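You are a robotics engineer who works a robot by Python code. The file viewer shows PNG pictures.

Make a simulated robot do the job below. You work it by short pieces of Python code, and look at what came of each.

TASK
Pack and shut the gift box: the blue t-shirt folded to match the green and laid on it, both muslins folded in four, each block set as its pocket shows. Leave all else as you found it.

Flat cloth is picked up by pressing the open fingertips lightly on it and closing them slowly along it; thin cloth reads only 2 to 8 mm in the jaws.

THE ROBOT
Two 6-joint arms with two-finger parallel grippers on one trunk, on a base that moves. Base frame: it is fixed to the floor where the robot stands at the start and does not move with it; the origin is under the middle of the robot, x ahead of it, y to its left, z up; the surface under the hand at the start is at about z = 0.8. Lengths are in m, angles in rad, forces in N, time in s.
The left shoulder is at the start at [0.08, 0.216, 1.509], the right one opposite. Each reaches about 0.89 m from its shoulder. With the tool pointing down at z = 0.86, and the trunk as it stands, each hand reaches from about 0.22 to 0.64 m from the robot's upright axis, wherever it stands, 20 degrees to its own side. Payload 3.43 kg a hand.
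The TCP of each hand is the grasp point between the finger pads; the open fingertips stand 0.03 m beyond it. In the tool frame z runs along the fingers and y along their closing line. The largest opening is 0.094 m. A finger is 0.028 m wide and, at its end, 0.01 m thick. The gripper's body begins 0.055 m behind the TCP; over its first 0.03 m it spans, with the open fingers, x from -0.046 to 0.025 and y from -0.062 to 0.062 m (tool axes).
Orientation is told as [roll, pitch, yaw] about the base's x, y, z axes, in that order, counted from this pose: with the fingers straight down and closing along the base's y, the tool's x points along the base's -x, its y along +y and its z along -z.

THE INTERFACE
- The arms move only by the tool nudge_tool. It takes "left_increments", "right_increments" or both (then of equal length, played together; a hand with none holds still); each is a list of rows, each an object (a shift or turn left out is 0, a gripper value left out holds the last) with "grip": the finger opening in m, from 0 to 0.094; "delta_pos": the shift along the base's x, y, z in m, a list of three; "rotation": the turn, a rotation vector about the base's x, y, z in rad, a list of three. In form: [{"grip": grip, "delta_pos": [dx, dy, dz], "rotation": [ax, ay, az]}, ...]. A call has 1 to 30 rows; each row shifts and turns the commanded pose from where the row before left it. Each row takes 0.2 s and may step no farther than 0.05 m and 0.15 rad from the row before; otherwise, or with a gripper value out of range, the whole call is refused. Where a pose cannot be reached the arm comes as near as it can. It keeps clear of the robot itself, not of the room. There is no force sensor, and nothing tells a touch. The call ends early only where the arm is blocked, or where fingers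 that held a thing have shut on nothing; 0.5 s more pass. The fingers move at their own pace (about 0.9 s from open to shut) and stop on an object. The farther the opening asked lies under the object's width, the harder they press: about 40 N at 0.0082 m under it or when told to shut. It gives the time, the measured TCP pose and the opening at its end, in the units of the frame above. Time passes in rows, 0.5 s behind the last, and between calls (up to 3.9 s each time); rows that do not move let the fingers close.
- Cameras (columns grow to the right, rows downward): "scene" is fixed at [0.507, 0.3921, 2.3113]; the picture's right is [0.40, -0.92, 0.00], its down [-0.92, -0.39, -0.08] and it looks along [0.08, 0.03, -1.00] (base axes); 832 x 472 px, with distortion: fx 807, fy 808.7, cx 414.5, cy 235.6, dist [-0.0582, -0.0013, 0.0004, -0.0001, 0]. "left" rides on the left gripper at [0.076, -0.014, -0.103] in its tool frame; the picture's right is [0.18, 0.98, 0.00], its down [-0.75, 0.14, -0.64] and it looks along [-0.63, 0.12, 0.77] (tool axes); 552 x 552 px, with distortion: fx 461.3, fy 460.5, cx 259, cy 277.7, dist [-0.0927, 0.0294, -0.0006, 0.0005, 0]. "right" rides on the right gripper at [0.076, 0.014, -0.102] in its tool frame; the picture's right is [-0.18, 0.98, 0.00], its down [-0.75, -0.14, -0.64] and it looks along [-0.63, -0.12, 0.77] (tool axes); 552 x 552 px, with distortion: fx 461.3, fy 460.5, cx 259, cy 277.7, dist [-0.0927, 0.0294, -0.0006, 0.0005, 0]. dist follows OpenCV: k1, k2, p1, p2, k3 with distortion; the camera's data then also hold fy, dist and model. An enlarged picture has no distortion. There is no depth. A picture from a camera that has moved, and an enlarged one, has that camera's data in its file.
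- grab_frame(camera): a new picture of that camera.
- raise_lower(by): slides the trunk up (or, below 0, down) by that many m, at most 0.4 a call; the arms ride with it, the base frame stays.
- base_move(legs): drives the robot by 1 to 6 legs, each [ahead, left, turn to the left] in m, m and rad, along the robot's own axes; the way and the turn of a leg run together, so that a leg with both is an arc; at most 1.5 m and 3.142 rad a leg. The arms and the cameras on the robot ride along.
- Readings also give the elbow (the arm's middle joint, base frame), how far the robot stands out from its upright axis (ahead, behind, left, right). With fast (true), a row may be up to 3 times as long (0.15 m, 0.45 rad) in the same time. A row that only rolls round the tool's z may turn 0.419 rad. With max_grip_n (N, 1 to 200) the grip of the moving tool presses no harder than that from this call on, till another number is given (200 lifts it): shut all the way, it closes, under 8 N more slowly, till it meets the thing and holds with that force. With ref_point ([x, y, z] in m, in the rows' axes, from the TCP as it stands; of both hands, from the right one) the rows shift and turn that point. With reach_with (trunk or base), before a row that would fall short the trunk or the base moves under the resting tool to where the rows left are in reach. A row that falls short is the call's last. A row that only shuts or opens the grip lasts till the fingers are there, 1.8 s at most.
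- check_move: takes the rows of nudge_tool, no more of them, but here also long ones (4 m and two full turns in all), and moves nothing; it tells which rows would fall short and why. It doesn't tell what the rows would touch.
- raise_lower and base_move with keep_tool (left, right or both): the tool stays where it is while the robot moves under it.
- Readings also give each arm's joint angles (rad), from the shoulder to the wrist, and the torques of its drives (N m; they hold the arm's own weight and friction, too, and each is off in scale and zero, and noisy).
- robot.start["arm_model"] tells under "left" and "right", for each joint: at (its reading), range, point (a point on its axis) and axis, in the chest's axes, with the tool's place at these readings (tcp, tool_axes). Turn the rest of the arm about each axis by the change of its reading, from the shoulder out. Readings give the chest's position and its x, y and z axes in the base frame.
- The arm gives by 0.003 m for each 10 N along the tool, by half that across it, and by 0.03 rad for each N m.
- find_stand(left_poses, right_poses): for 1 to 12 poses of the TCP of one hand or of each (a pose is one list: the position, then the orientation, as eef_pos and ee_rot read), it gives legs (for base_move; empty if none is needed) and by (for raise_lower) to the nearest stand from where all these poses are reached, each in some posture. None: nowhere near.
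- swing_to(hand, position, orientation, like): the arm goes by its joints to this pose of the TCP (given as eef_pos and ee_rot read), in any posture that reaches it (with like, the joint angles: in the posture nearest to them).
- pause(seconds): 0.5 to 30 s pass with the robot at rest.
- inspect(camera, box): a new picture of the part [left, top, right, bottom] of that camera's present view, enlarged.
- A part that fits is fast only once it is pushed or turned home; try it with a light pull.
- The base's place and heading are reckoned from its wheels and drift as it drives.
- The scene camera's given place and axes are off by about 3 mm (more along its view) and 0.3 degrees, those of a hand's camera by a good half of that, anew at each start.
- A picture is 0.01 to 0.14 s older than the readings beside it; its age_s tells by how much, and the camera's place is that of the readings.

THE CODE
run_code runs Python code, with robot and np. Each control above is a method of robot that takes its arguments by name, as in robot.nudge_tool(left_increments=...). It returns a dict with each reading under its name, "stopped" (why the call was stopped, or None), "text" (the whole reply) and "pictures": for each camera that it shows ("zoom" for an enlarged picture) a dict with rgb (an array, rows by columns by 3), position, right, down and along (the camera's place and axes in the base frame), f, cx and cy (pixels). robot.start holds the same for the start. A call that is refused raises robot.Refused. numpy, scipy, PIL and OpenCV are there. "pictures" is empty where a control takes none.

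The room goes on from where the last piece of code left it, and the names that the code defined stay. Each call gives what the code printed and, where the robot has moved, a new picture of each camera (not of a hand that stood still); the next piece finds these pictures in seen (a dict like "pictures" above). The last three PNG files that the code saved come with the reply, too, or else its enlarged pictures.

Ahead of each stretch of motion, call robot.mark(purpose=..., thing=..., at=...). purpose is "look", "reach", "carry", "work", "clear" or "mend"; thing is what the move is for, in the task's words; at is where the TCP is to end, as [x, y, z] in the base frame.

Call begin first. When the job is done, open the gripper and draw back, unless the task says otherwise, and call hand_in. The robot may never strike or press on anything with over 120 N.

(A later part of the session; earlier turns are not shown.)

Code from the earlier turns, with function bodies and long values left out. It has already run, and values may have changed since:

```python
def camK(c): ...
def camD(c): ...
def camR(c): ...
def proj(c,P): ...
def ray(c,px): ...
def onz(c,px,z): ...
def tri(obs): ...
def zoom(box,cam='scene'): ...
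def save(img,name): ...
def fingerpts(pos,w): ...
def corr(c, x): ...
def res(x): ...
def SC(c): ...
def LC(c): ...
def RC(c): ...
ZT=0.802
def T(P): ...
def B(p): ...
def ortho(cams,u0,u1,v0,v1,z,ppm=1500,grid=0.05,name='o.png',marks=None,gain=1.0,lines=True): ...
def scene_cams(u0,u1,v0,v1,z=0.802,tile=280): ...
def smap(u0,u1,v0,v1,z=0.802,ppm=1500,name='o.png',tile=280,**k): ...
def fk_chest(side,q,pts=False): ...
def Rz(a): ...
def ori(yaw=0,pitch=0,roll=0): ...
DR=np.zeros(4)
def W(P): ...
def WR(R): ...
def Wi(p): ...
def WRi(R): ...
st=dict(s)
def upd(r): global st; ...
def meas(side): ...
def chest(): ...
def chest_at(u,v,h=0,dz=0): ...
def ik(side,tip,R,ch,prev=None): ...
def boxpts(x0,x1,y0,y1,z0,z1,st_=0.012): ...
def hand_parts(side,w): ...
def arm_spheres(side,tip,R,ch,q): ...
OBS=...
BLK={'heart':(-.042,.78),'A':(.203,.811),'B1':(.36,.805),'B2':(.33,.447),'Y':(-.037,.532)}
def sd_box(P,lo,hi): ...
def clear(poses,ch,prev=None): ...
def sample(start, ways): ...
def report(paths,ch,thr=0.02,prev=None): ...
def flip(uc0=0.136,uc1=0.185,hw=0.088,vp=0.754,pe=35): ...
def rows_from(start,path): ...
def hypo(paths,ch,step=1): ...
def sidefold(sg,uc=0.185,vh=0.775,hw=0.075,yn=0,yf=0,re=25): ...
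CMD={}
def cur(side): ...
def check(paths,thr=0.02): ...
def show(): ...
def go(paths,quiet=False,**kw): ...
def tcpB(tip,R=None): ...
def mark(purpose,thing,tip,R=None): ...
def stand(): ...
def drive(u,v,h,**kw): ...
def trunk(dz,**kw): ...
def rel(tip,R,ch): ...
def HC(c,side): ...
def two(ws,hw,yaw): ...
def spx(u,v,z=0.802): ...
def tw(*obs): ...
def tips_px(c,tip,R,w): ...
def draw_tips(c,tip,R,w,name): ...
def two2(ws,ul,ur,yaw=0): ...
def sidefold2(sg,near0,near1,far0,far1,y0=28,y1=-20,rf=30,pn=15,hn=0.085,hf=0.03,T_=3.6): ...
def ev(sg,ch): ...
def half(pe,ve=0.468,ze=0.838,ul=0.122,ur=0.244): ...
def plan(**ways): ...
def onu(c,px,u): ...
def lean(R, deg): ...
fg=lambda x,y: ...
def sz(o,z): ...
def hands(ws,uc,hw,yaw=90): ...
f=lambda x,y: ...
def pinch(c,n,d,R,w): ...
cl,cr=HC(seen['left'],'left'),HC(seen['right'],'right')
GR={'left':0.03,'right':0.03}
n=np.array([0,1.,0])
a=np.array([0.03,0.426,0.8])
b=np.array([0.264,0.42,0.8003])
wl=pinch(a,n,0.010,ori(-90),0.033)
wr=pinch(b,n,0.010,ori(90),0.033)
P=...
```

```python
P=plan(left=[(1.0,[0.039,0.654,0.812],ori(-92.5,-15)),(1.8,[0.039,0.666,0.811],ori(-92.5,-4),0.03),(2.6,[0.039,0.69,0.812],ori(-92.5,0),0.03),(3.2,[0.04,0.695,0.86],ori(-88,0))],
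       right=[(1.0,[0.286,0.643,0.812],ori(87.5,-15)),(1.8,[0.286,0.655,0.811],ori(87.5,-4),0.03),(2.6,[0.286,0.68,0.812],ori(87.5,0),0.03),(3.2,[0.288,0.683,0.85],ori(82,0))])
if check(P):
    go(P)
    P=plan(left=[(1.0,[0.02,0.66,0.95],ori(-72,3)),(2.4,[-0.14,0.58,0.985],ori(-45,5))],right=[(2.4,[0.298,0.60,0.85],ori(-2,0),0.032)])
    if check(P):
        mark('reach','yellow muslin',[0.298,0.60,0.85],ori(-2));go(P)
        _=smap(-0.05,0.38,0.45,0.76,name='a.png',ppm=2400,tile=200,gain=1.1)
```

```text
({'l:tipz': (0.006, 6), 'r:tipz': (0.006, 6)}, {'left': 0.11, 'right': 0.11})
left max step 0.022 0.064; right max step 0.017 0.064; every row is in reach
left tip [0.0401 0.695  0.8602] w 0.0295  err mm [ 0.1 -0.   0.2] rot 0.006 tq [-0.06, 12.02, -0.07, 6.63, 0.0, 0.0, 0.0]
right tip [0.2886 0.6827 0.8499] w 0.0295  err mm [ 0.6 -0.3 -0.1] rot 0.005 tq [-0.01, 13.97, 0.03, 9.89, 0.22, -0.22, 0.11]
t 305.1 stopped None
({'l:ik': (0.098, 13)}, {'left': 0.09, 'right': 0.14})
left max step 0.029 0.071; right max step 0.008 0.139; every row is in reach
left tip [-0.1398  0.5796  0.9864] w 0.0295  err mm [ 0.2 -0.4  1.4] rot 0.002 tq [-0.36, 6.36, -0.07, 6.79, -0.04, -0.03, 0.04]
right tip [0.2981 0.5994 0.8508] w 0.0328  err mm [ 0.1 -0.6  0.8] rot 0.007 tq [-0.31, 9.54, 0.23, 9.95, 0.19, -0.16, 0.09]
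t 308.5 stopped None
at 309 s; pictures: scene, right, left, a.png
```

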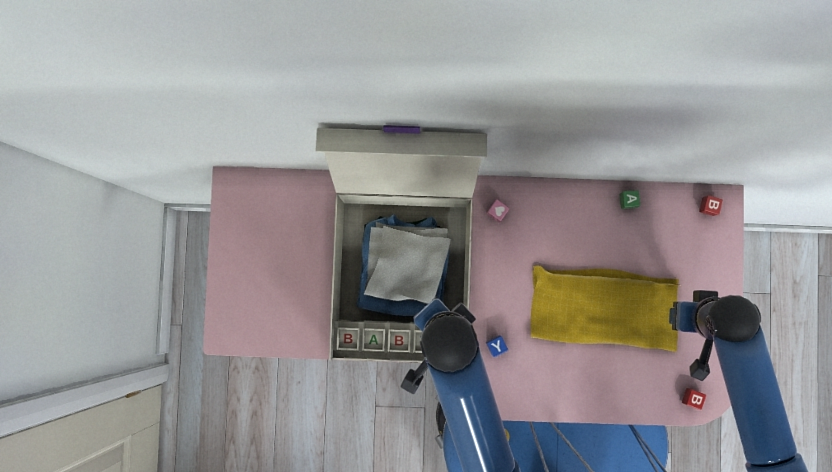

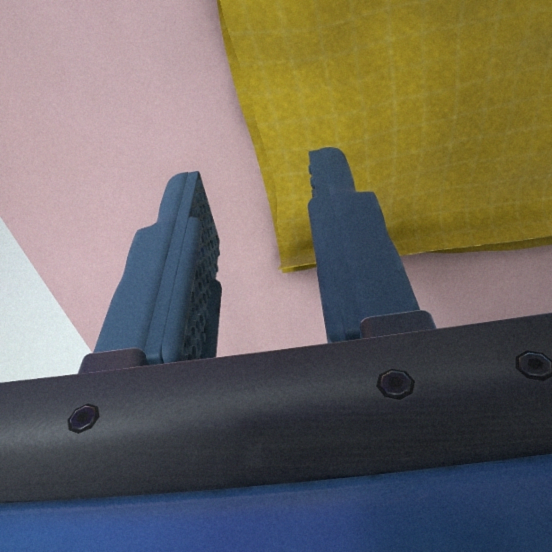

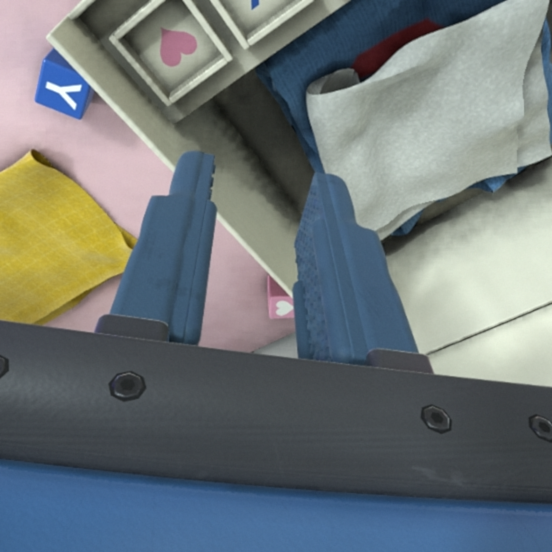

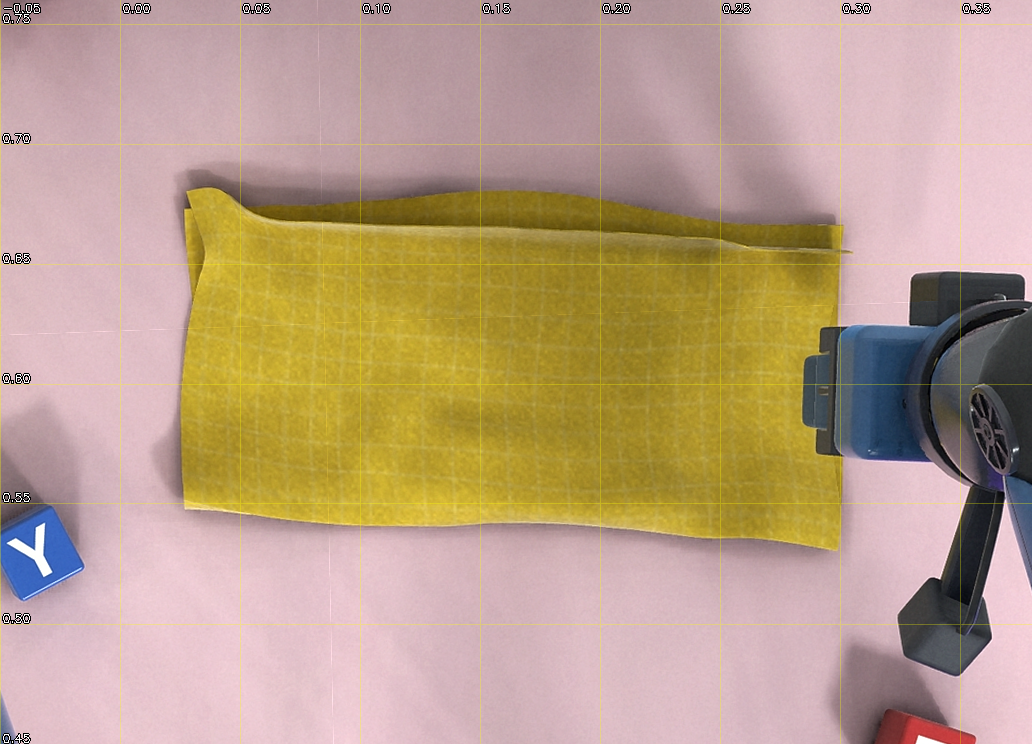

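```python
drive(0.0,0.19,0,keep_tool='right');show()
cr=HC(seen['right'],'right')
r_=robot.grab_frame(camera='right')['pictures']['right'];cr=HC(r_,'right')
_=ortho(cr,0.24,0.36,0.53,0.70,0.804,ppm=4000,grid=0.01,name='a.png',gain=1.2)
```

```text
stand [-0.0031  0.1933 -0.1006 -0.0203] None
left tip [-0.3211  0.5812  0.9865] w 0.0295  tq [0.17, 5.49, -0.04, 6.87, 0.06, 0.09, 0.0]
right tip [0.297  0.5992 0.8504] w 0.0328  tq [-0.44, 9.25, -0.07, 11.19, 0.07, -0.05, 0.1]
t 312.9 stopped None
at 313 s; pictures: scene, left, a.png
```

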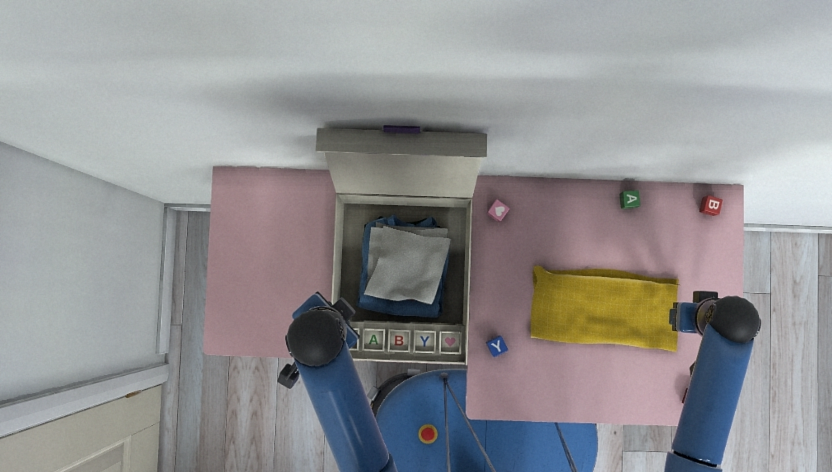

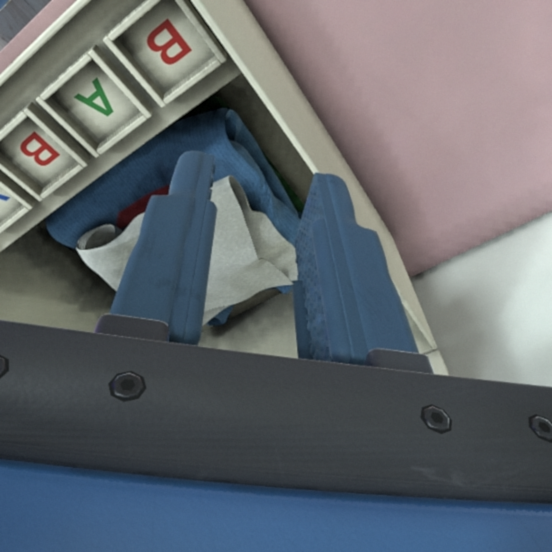

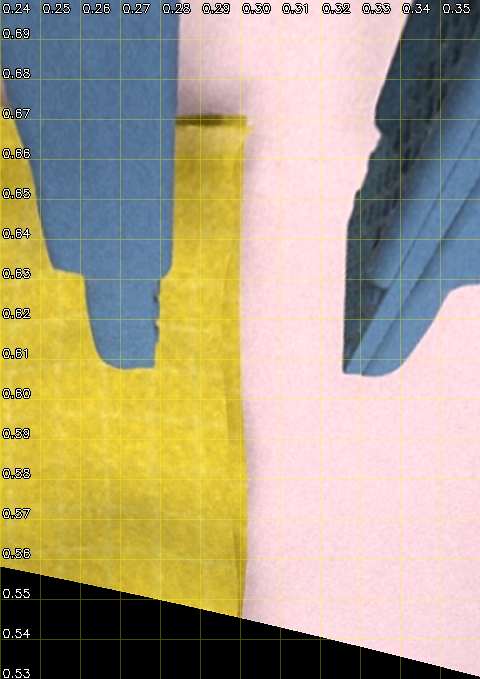

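```python
import inspect as _insp
show()
print(CMD, GR, DR)
```

```text
left tip [-0.3211  0.5812  0.9865] w 0.0295  tq [0.17, 5.49, -0.04, 6.87, 0.06, 0.09, 0.0]
right tip [0.297  0.5992 0.8504] w 0.0328  tq [-0.44, 9.25, -0.07, 11.19, 0.07, -0.05, 0.1]
t 312.9 stopped None
{} {'left': 0.03, 'right': 0.032} [-0.002   0.0048  0.      0.    ]
at 313 s; pictures: none, as the robot has not moved
```

```python
c=robot.grab_frame(camera='right')['pictures']['right']
save(c['rgb'],'r.png')
_=smap(-0.40,0.43,0.38,0.88,z=0.805,ppm=1300,name='o.png')
_=ortho(HC(c,'right'),0.15,0.40,0.50,0.72,0.805,ppm=3000,grid=0.02,name='h.png')
print(OBS, BLK)
```

```text
{'wall': ([-2, 0.849, 0], [2, 2, 3]), 'tableR': ([-0.09, 0.395, 0.77], [0.424, 0.85, 0.802]), 'tableL': ([-0.582, 0.495, 0.77], [-0.09, 0.85, 0.802]), 'boxL': ([-0.333, 0.504, 0.802], [-0.328, 0.79, 0.926]), 'boxR': ([-0.102, 0.504, 0.802], [-0.097, 0.79, 0.926]), 'boxB': ([-0.333, 0.785, 0.802], [-0.097, 0.79, 0.926]), 'shelf': ([-0.333, 0.504, 0.802], [-0.097, 0.571, 0.902]), 'lid1': ([-0.336, 0.79, 0.929], [-0.094, 0.85, 1.02]), 'lid2': ([-0.336, 0.803, 1.02], [-0.094, 0.85, 1.12]), 'lid3': ([-0.336, 0.815, 1.12], [-0.094, 0.85, 1.23]), 'flap': ([-0.336, 0.806, 1.195], [-0.094, 0.85, 1.22]), 'side': ([-2, -2, 0], [-0.875, 2, 3])} {'heart': (-0.042, 0.78), 'A': (0.203, 0.811), 'B1': (0.36, 0.805), 'B2': (0.33, 0.447), 'Y': (-0.037, 0.532)}
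at 313 s; pictures: r.png, o.png, h.png
```

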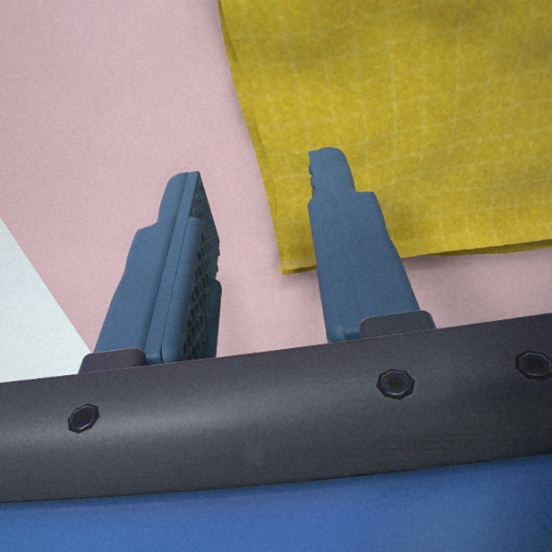

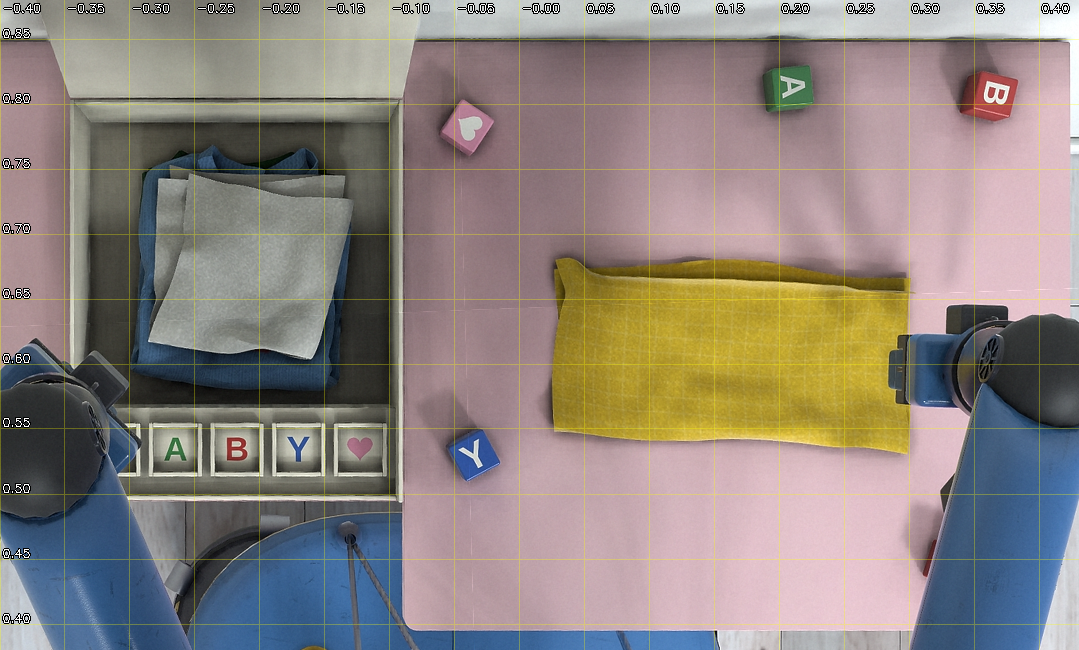

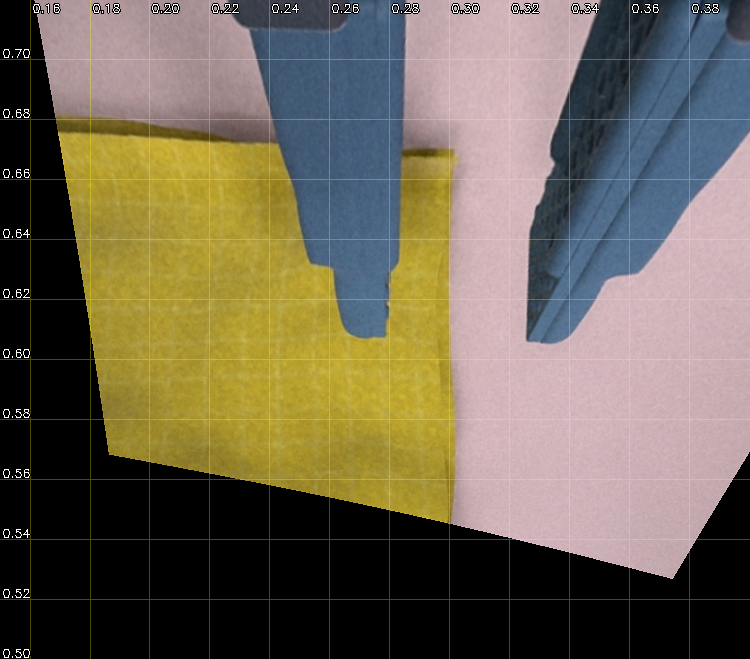

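```python
R=ori(-1,0,-3)
c=np.array([0.294,0.599,0.8008]);n=np.array([-1.,0,0])
ways=pinch(c,n,0.013,R,0.032)
P=plan(right=ways)
if check(P):
    mark('reach','yellow muslin',c+n*0.013,R)
    go(P,max_grip_n=30)
```

```text
({'l:ik': (0.094, 0), 'r:tipz': (-0.003, 6)}, {'left': 0.0, 'right': 0.04})
right max step 0.01 0.02; every row is in reach
left tip [-0.3215  0.5802  0.9865] w 0.0295  tq [0.18, 6.25, -0.04, 6.87, 0.06, 0.06, 0.0]
right tip [0.2827 0.6004 0.8065] w 0.004  err mm [1.7 1.4 5.7] rot 0.004 tq [-1.04, 4.53, 0.48, 5.47, 0.77, -0.05, 0.2]
t 317.0 stopped None
at 317 s; pictures: scene, right
```

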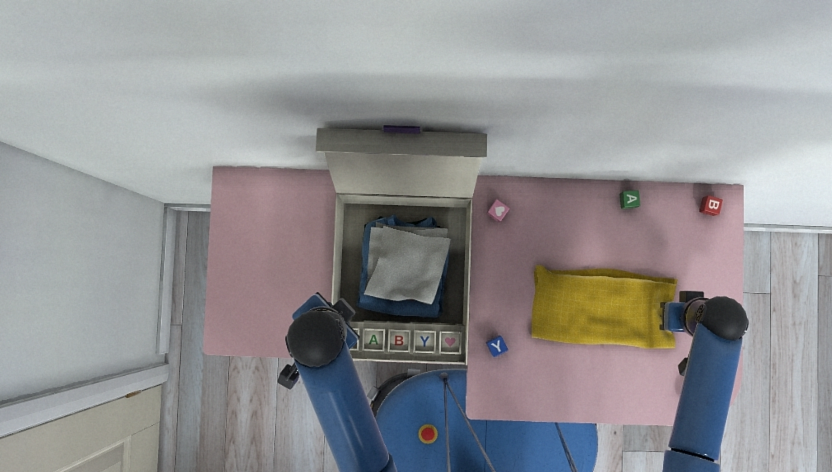

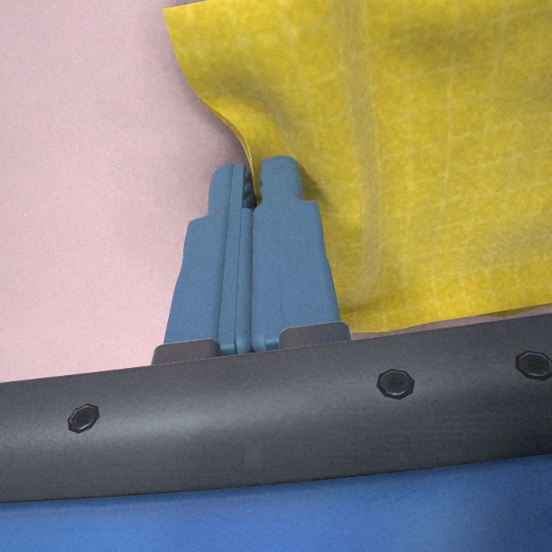

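```python
z=zoom([170,60,330,220],'right');save(z['rgb'],'z.png')
_=smap(-0.05,0.40,0.48,0.75,z=0.805,ppm=2200,name='o.png')
```

```text
at 317 s; pictures: z.png, o.png
```

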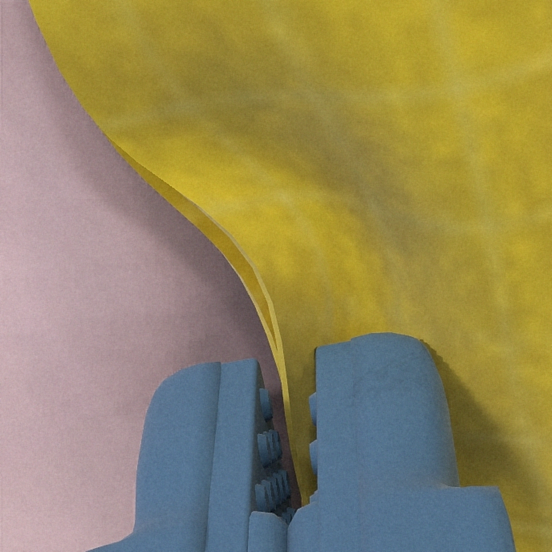

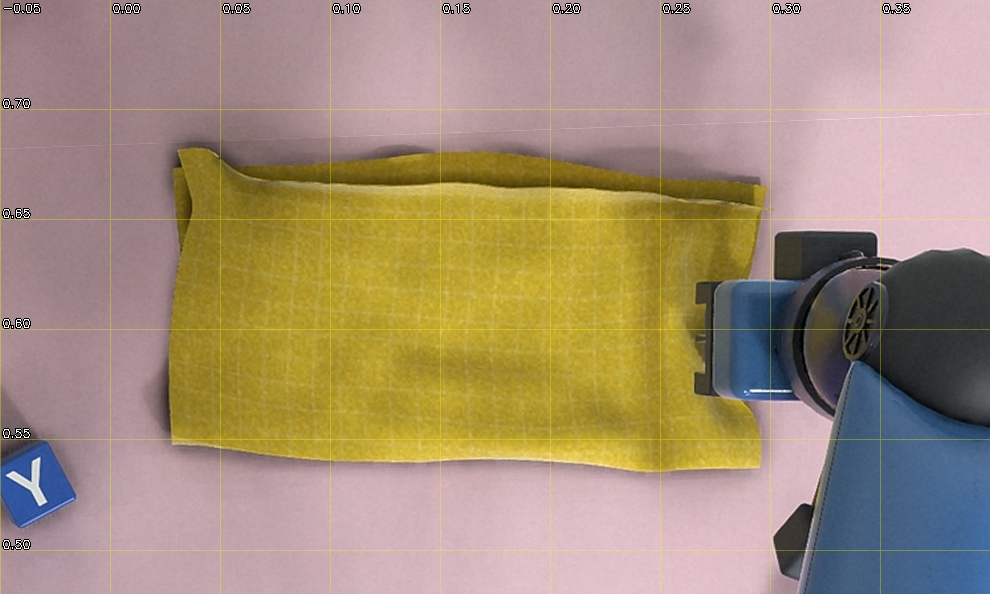

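```python
CMD.clear();GR['right']=0.0
p0=cur('right')[0]
ways=[]
for t,th,rl in [(0.7,25,-3),(1.3,55,0),(1.9,90,6),(2.5,122,12),(3.1,150,16),(3.7,168,18)]:
    a=np.radians(th)
    u=0.163+0.119*np.cos(a); v=0.600+0.010*(1-np.cos(a))/2
    ways.append((t,[u,v,0.806+0.090*np.sin(a)],ori(-2.5,0,rl)))
print([np.round(w[1],3) for w in ways])
P=plan(right=ways)
if check(P):
    mark('work','yellow muslin',ways[-1][1],ways[-1][2])
    go(P)
    _=smap(-0.08,0.30,0.48,0.75,z=0.81,ppm=2400,name='o.png',grid=0.02)
```

```text
[array([0.271, 0.6  , 0.844]), array([0.231, 0.602, 0.88 ]), array([0.163, 0.605, 0.896]), array([0.1  , 0.608, 0.882]), array([0.06 , 0.609, 0.851]), array([0.047, 0.61 , 0.825])]
({'l:ik': (0.096, 0), 'r:tipz': (0.012, 0)}, {'left': 0.0, 'right': 0.1})
right max step 0.026 0.039; every row is in reach
left tip [-0.321   0.581   0.9869] w 0.0295  tq [0.19, 6.0, -0.07, 6.64, 0.05, 0.09, 0.0]
right tip [0.045  0.6082 0.8197] w 0.0018  err mm [-1.6 -1.7 -5. ] rot 0.007 tq [0.22, 14.09, -0.41, 10.68, -0.1, -0.44, 0.02]
t 321.3 stopped None
at 321 s; pictures: scene, right, o.png
```

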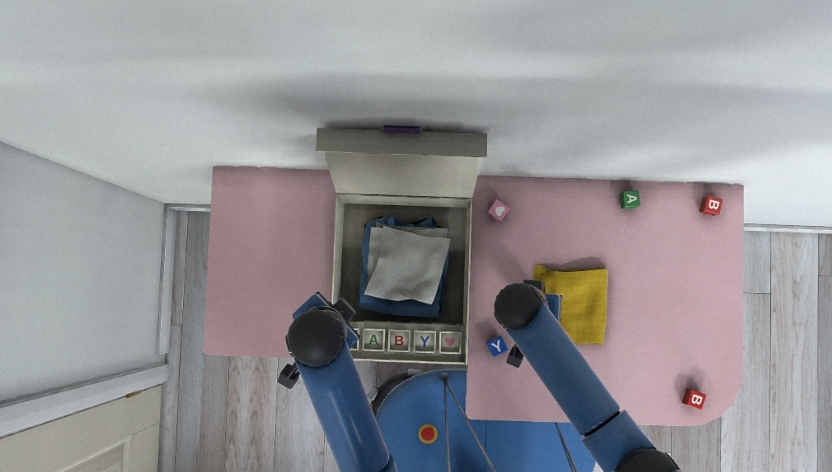

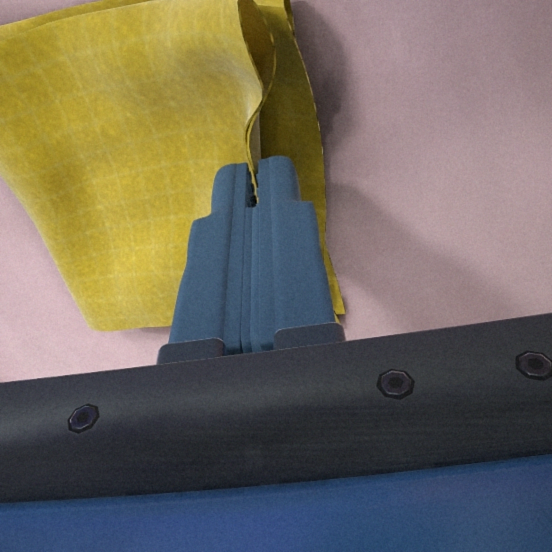

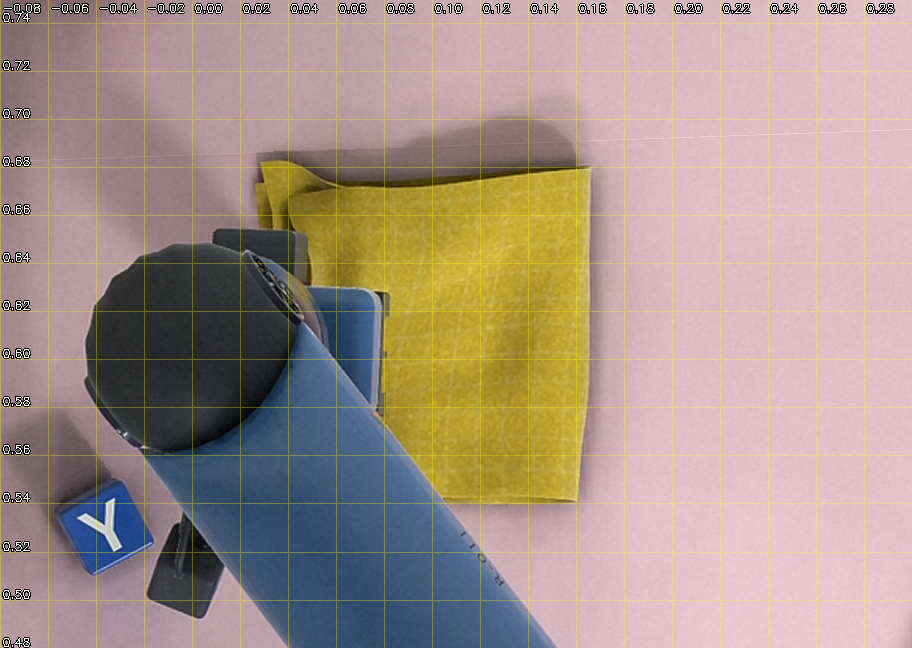

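```python
c=HC(seen['right'],'right')
_=ortho(c,-0.02,0.18,0.52,0.70,0.808,ppm=4000,grid=0.02,name='h.png')
z=zoom([190,0,370,180],'right');save(z['rgb'],'z.png')
```

```text
at 321 s; pictures: h.png, z.png
```

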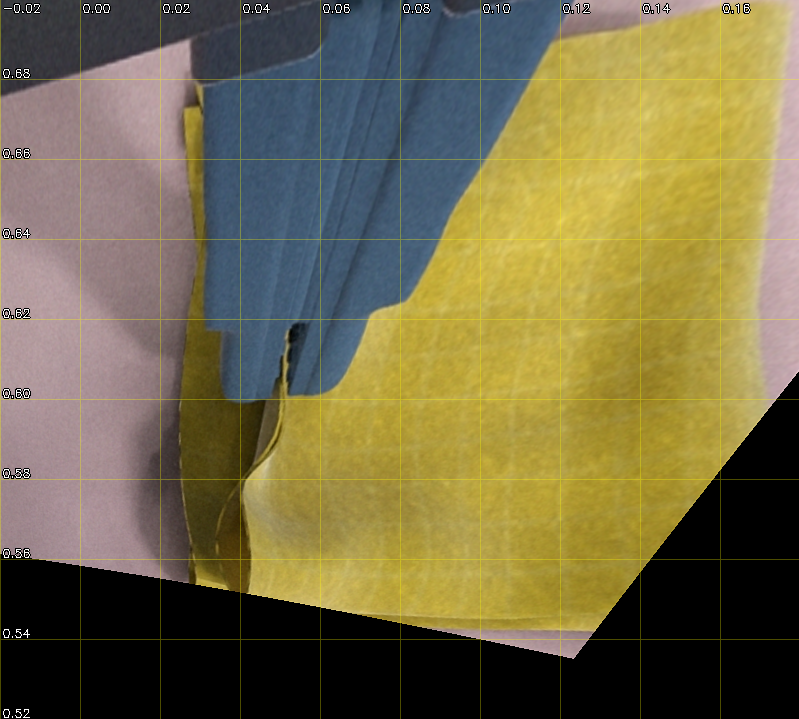

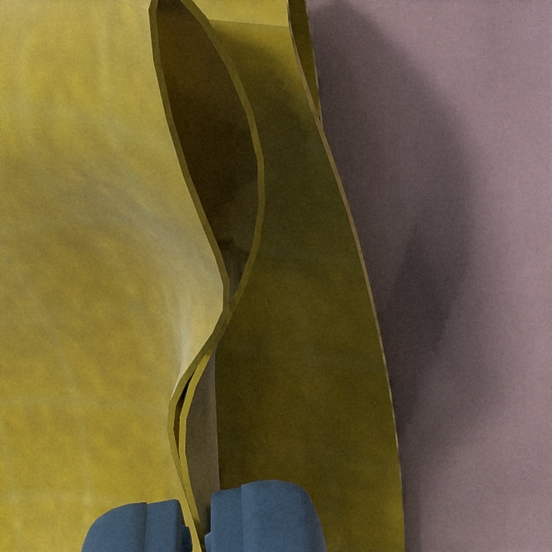

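```python
CMD.clear();GR['right']=0.0
R=ori(-2.5,0,18)
ways=[(0.6,[0.037,0.609,0.8175],R,0.0),(0.8,),(1.6,[0.030,0.609,0.8180],R,0.022),(2.4,[0.006,0.609,0.8205],ori(-2.5,0,16),0.030),
      (3.0,[0.000,0.606,0.850],ori(5,0,10),0.036),(4.0,[0.045,0.575,0.885],ori(50,0,3),0.036),(5.0,[0.095,0.548,0.875],ori(88,0,0),0.036)]
P=plan(right=ways)
if check(P):
    mark('clear','yellow muslin',ways[-1][1],ways[-1][2])
    go(P)
```

```text
({'l:ik': (0.093, 0), 'r:boxR': (0.019, 15), 'r:tipz': (0.009, 10), 'r:body': (0.018, 32)}, {'left': 0.0, 'right': 0.16})
right max step 0.012 0.141; every row is in reach
left tip [-0.3213  0.5813  0.9867] w 0.0295  tq [0.2, 6.03, -0.1, 6.64, 0.05, 0.09, 0.0]
right tip [0.0943 0.5485 0.875 ] w 0.0349  err mm [-0.7  0.5  0. ] rot 0.005 tq [0.93, 5.95, 0.01, 10.85, 0.21, -0.15, 0.24]
t 329.3 stopped None
at 329 s; pictures: scene, right
```

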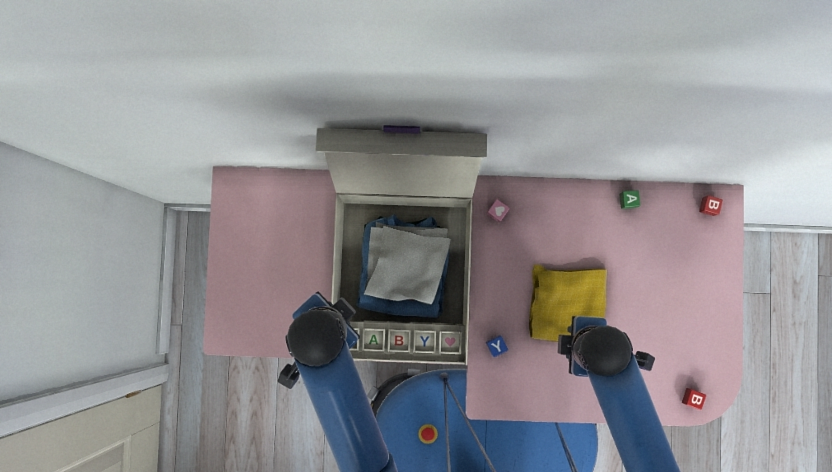

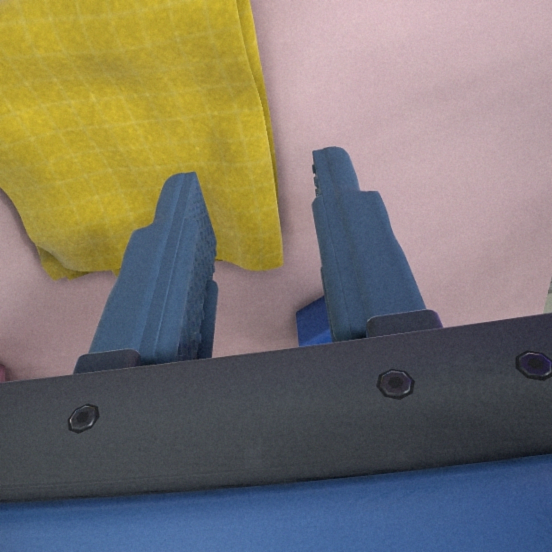

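```python
c=HC(seen['right'],'right')
_=ortho(c,-0.02,0.18,0.50,0.70,0.810,ppm=4000,grid=0.02,name='h.png')
_=smap(-0.02,0.22,0.50,0.72,z=0.812,ppm=3500,name='o.png',grid=0.02)
_=smap(-0.35,-0.08,0.55,0.82,z=0.87,ppm=3000,name='b.png',grid=0.02)
```

```text
at 329 s; pictures: h.png, o.png, b.png
```

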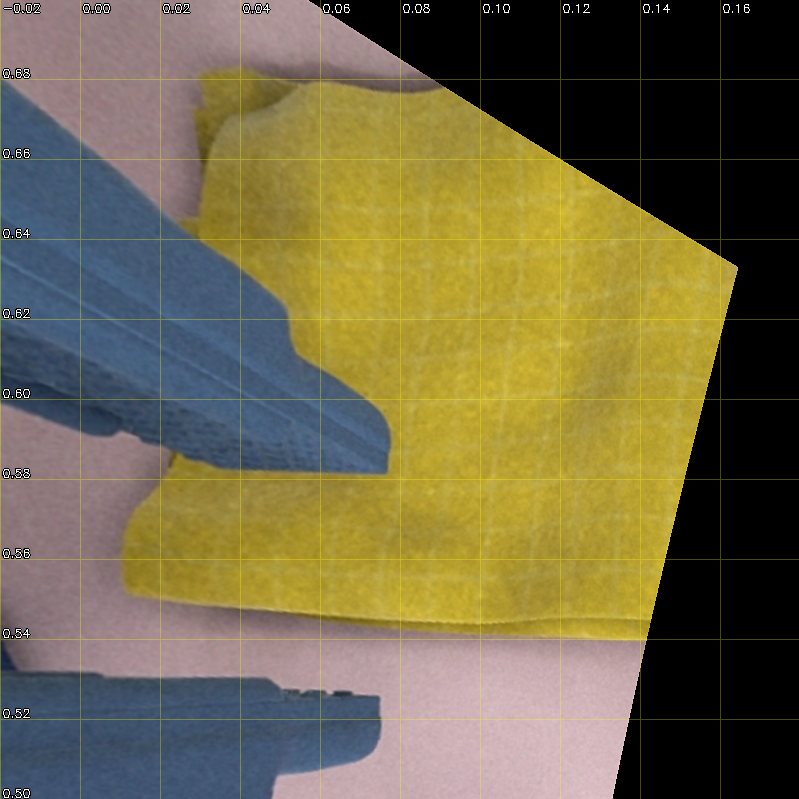

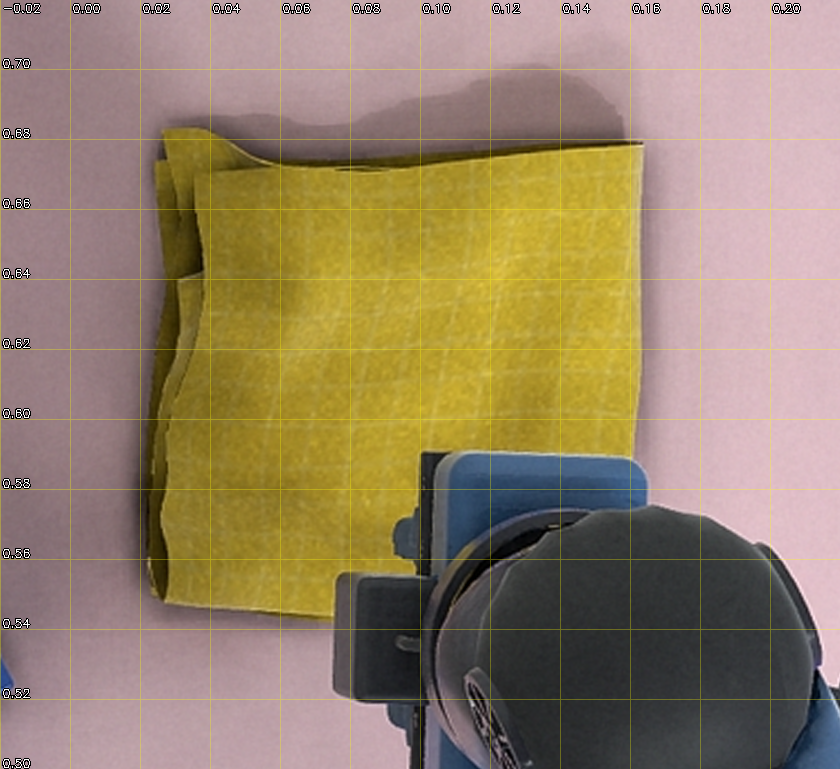

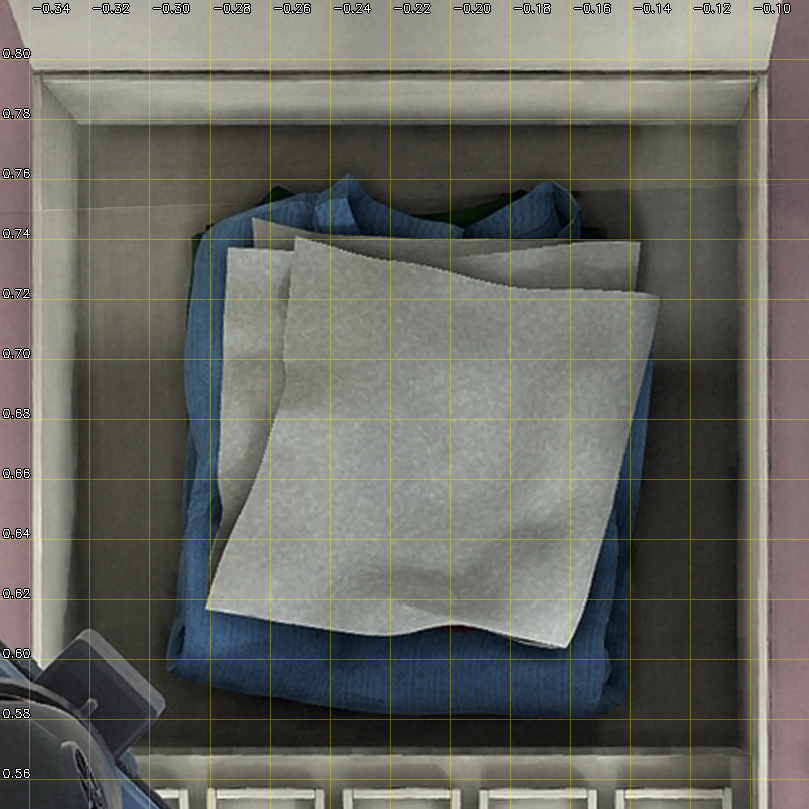

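```python
CMD.clear();GR['right']=0.036
R=ori(87,3,0)
c=np.array([0.090,0.5505,0.8018]);n=np.array([0.05,1.,0])
ways=[(w[0]+0.2,)+tuple(w[1:]) for w in pinch(c,n,0.015,R,0.036)]
P=plan(right=ways)
if check(P):
    mark('reach','yellow muslin',c+n*0.015,R)
    go(P)
    z=zoom([150,40,370,260],'right');save(z['rgb'],'z.png')
```

```text
({'l:ik': (0.093, 0), 'r:tipz': (-0.002, 7), 'r:body': (0.014, 4)}, {'left': 0.0, 'right': 0.06})
right max step 0.015 0.016; every row is in reach
left tip [-0.3213  0.5803  0.9868] w 0.0295  tq [0.17, 6.32, -0.03, 6.9, 0.05, 0.04, 0.0]
right tip [0.0894 0.5671 0.8074] w 0.0022  err mm [-1.3  1.6  5.6] rot 0.012 tq [-0.49, 1.23, -0.5, 4.21, 0.03, -0.59, 0.0]
t 333.7 stopped None
at 334 s; pictures: scene, right, z.png
```

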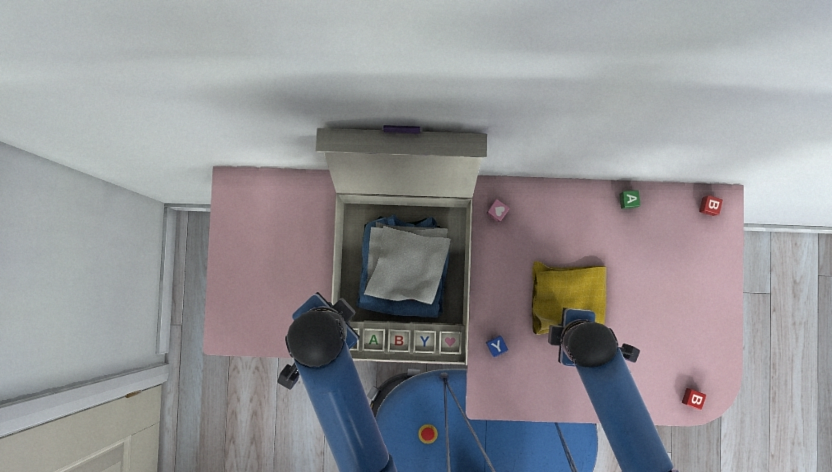

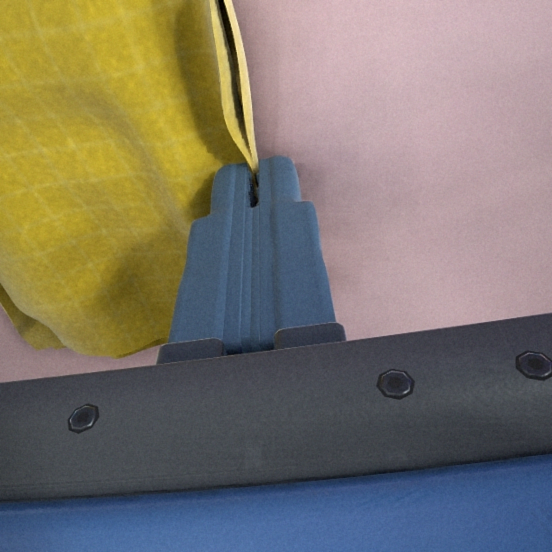

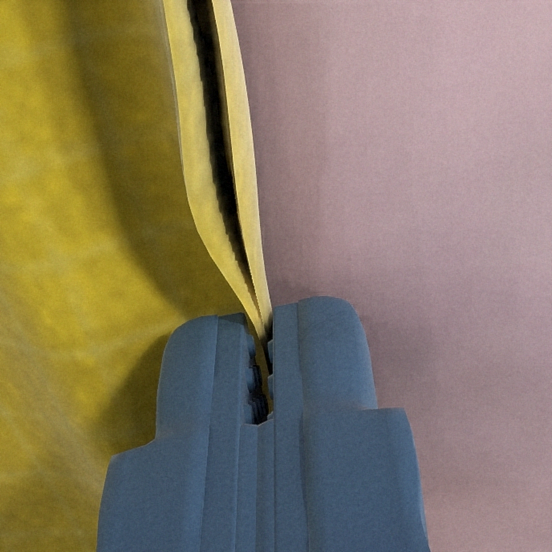

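```python
CMD.clear();GR['right']=0.0
waysR=[(0.8,[0.090,0.585,0.855],ori(87,8)),(1.6,[0.090,0.615,0.925],ori(88,18)),(2.4,[0.080,0.630,1.010],ori(89,27)),(3.2,[0.020,0.645,1.068],ori(90,33)),
       (4.2,[-0.120,0.675,1.078],ori(90,37)),(5.2,[-0.205,0.715,1.060],ori(90,40)),(6.2,[-0.213,0.742,1.025],ori(90,42))]
for L,RL in [([-0.44,0.44,1.0],ori(-30,5)),([-0.45,0.46,1.0],ori(-45,10)),([-0.47,0.44,0.99],ori(-45,5)),([-0.47,0.44,1.0],ori(-20,15))]:
    waysL=[(3.0,L,RL)]
    P=plan(right=waysR,left=waysL)
    print(L);check(P)
print(np.round(st['right_joint angles'],2),np.round(st['left_joint angles'],2))
print([j['range'] for j in robot.start['arm_model']['right']['joints']] if 'joints' in robot.start['arm_model']['right'] else robot.start['arm_model']['right'])
```

```text
[-0.44, 0.44, 1.0]
({'l:ik': (0.022, 14), 'r:tipz': (0.013, 0), 'r:body': (0.013, 11)}, {'left': 0.06, 'right': 0.09})
right max step 0.032 0.049; left max step 0.016 0.022; left hand would fall short: row 6, 7, 8, 9, 10, 11, 12, 13, 14, 15, 16, 17 (row 6: the arm would meet the robot's body; short by 0.006 m and 0.0 rad; another posture of the arm reaches the last pose; with reach_with the robot looks for a place from which the rows are in reach)
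[-0.45, 0.46, 1.0]
({'l:ik': (0.074, 14), 'r:tipz': (0.013, 0), 'r:body': (0.013, 11)}, {'left': 0.06, 'right': 0.09})
right max step 0.032 0.049; left max step 0.015 0.007; every row is in reach
[-0.47, 0.44, 0.99]
({'l:ik': (0.044, 14), 'r:tipz': (0.013, 0), 'r:body': (0.013, 11)}, {'left': 0.06, 'right': 0.09})
right max step 0.032 0.049; left max step 0.017 0.0; every row is in reach
[-0.47, 0.44, 1.0]
({'l:ik': (0.098, 0), 'r:tipz': (0.013, 0), 'r:body': (0.013, 11)}, {'left': 0.08, 'right': 0.09})
right max step 0.032 0.049; left max step 0.018 0.04; left hand would fall short: row 5, 6, 7, 8, 9, 10, 11, 12, 13, 14, 15, 16, 17 (row 5: the arm would meet the robot's body; short by 0.02 m and 0.052 rad; another posture of the arm reaches the last pose; with reach_with the robot looks for a place from which the rows are in reach)
[-0.43 -0.14  0.    1.58 -0.03 -1.37 -1.09] [ 0.36 -0.14  0.    2.14  0.04 -1.91 -1.13]
{'at': [-0.42953, 0.90705, 0.0, 1.09851, 0.0, -2.00503, 0.429], 'range': [[-1.8675, 1.8675], [-1.15192, 2.16421], [0.0, 0.0], [0.03491, 2.56563], [-2.86234, 2.86234], [-2.00713, 2.00713], [-3.00197, 3.00197]], 'point': [[0.0796, -0.2158, 0.1021], [0.0797, -0.2158, 0.0002], [0.1576, -0.1801, -0.0668], [0.36, -0.0874, -0.1939], [0.458, -0.0425, -0.1846], [0.636, 0.039, -0.0936], [0.6361, 0.0391, -0.1636]], 'axis': [[0.0002, 0.0001, -1.0], [0.4164, -0.9092, 0.0], [0.0, 0.0, 0.0], [0.4164, -0.9092, 0.0], [0.8245, 0.3776, 0.4213], [0.4164, -0.9092, 0.0], [0.0005, 0.0002, -1.0]], 'slides': [False, False, False, False, False, False, False], 'tcp': [0.6361, 0.0391, -0.2986], 'tool_axes': [[-1.0, -0.0005, -0.0005], [-0.0005, 1.0, 0.0002], [0.0005, 0.0002, -1.0]]}
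at 334 s; pictures: scene
```

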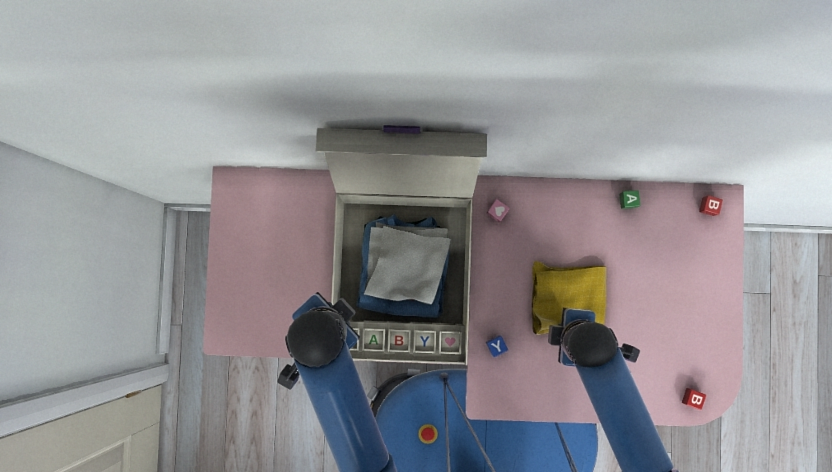

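```python
waysR=[(0.8,[0.090,0.585,0.855],ori(87,8)),(1.6,[0.090,0.615,0.925],ori(88,18)),(2.4,[0.080,0.635,1.010],ori(89,27)),(3.2,[0.030,0.650,1.066],ori(90,33))]
waysL=[(3.0,[-0.46,0.46,1.0],ori(-50,11))]
P=plan(right=waysR,left=waysL)
if check(P):
    mark('carry','yellow muslin',[-0.213,0.63,0.89],ori(90,28))
    go(P)
    _=smap(-0.10,0.16,0.55,0.80,z=1.0,ppm=3000,name='o.png',grid=0.02)
```

```text
({'l:ik': (0.079, 14), 'r:tipz': (0.013, 0), 'r:body': (0.015, 10)}, {'left': 0.07, 'right': 0.06})
right max step 0.023 0.049; left max step 0.016 0.012; every row is in reach
left tip [-0.4595  0.4607  0.9998] w 0.0295  err mm [ 0.5  0.7 -0.2] rot 0.004 tq [-0.29, 4.65, -0.04, 6.88, 0.14, 0.15, 0.04]
right tip [0.0321 0.6481 1.0599] w 0.0022  err mm [ 2.1 -1.9 -6.1] rot 0.014 tq [0.52, 10.21, -0.11, 10.38, -0.29, 0.5, 0.15]
t 337.4 stopped None
at 337 s; pictures: scene, right, left, o.png
```

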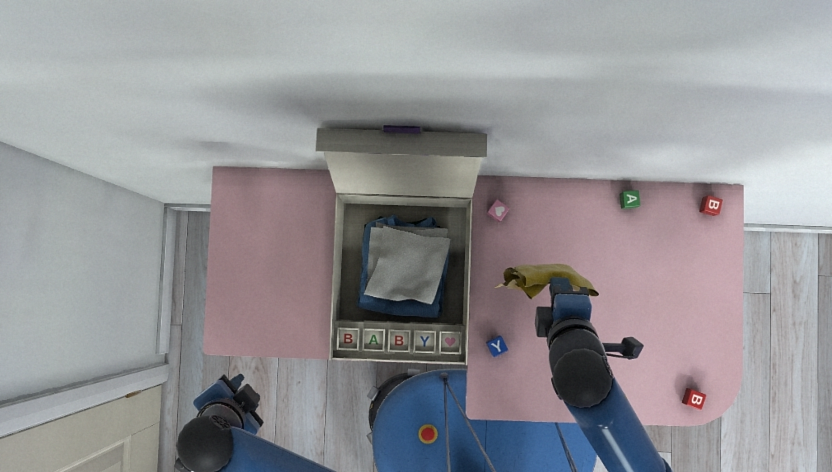

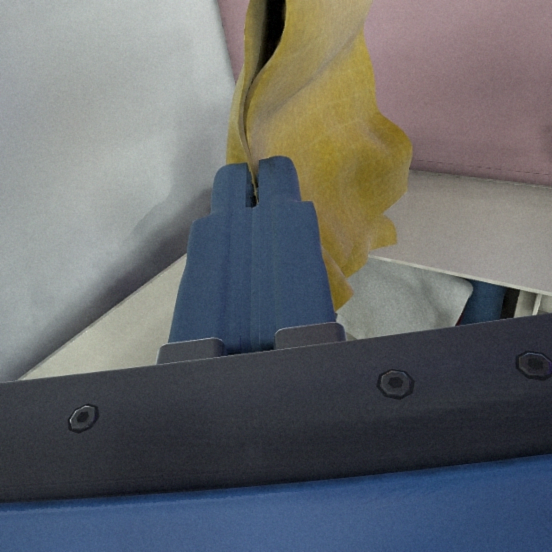

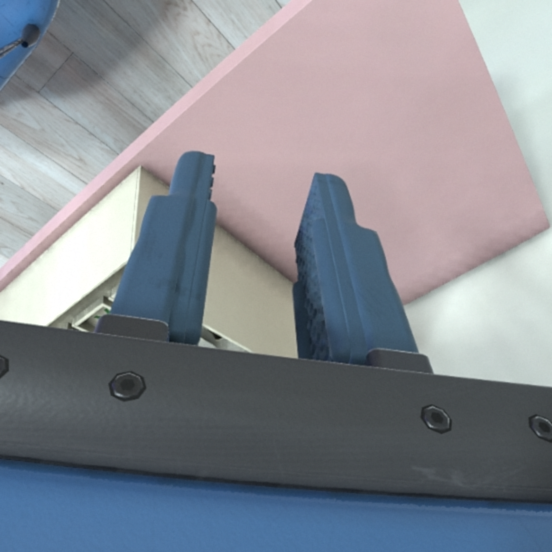

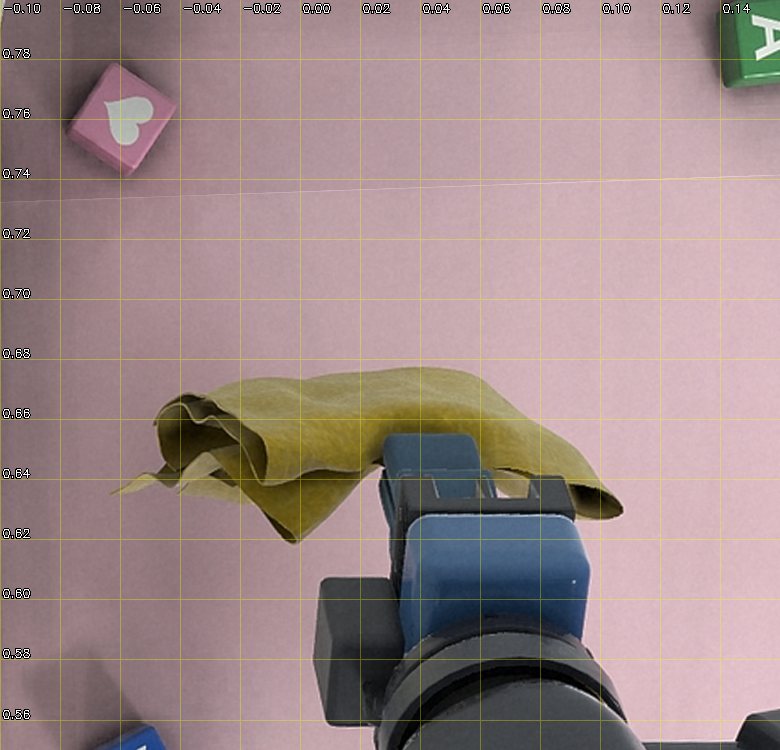

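```python
z=zoom([180,0,500,320],'right');save(np.clip(z['rgb']*1.3,0,255).astype(np.uint8),'z.png')
z2=zoom([480,240,620,320],'scene');save(z2['rgb'],'z2.png')
print(z2['rgb'].shape)
cr=HC(robot.grab_frame(camera='right')['pictures']['right'],'right')
cs=SC(robot.grab_frame(camera='scene')['pictures']['scene'])
for a,b in [((496,287),(397,244)),((496,287),(352,292)),((496,287),(411,150))]:
    print(tw((cs,a),(cr,b)))
```

```text
(474, 832, 3)
(array([-0.0557,  0.6363,  0.9612]), array([0.0005, 0.0005]))
(array([-0.0581,  0.6398,  1.006 ]), array([0.0041, 0.0041]))
(array([-0.0436,  0.6465,  0.879 ]), array([0.0093, 0.0093]))
at 339 s; pictures: z.png, z2.png
```

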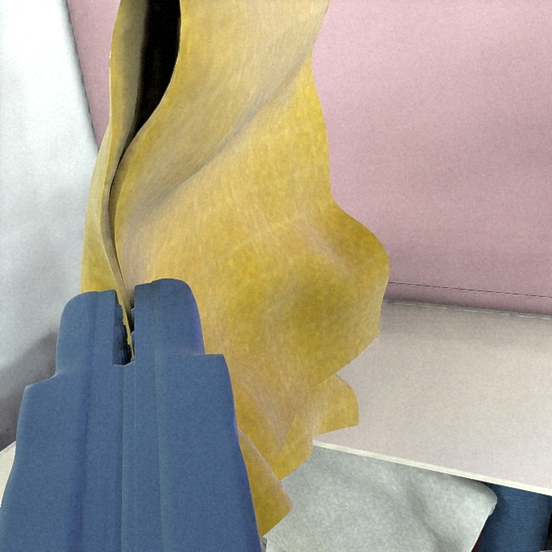

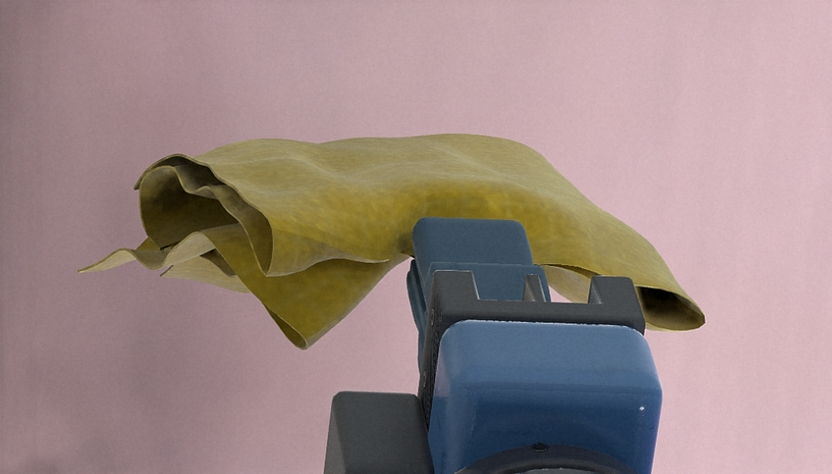

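```python
z2=zoom([490,255,560,300],'scene');save(np.clip(z2['rgb']*1.8,0,255).astype(np.uint8),'z2.png')
c=robot.grab_frame(camera='right')['pictures']['right'];save(c['rgb'],'r.png')
```

```text
at 339 s; pictures: z2.png, r.png
```

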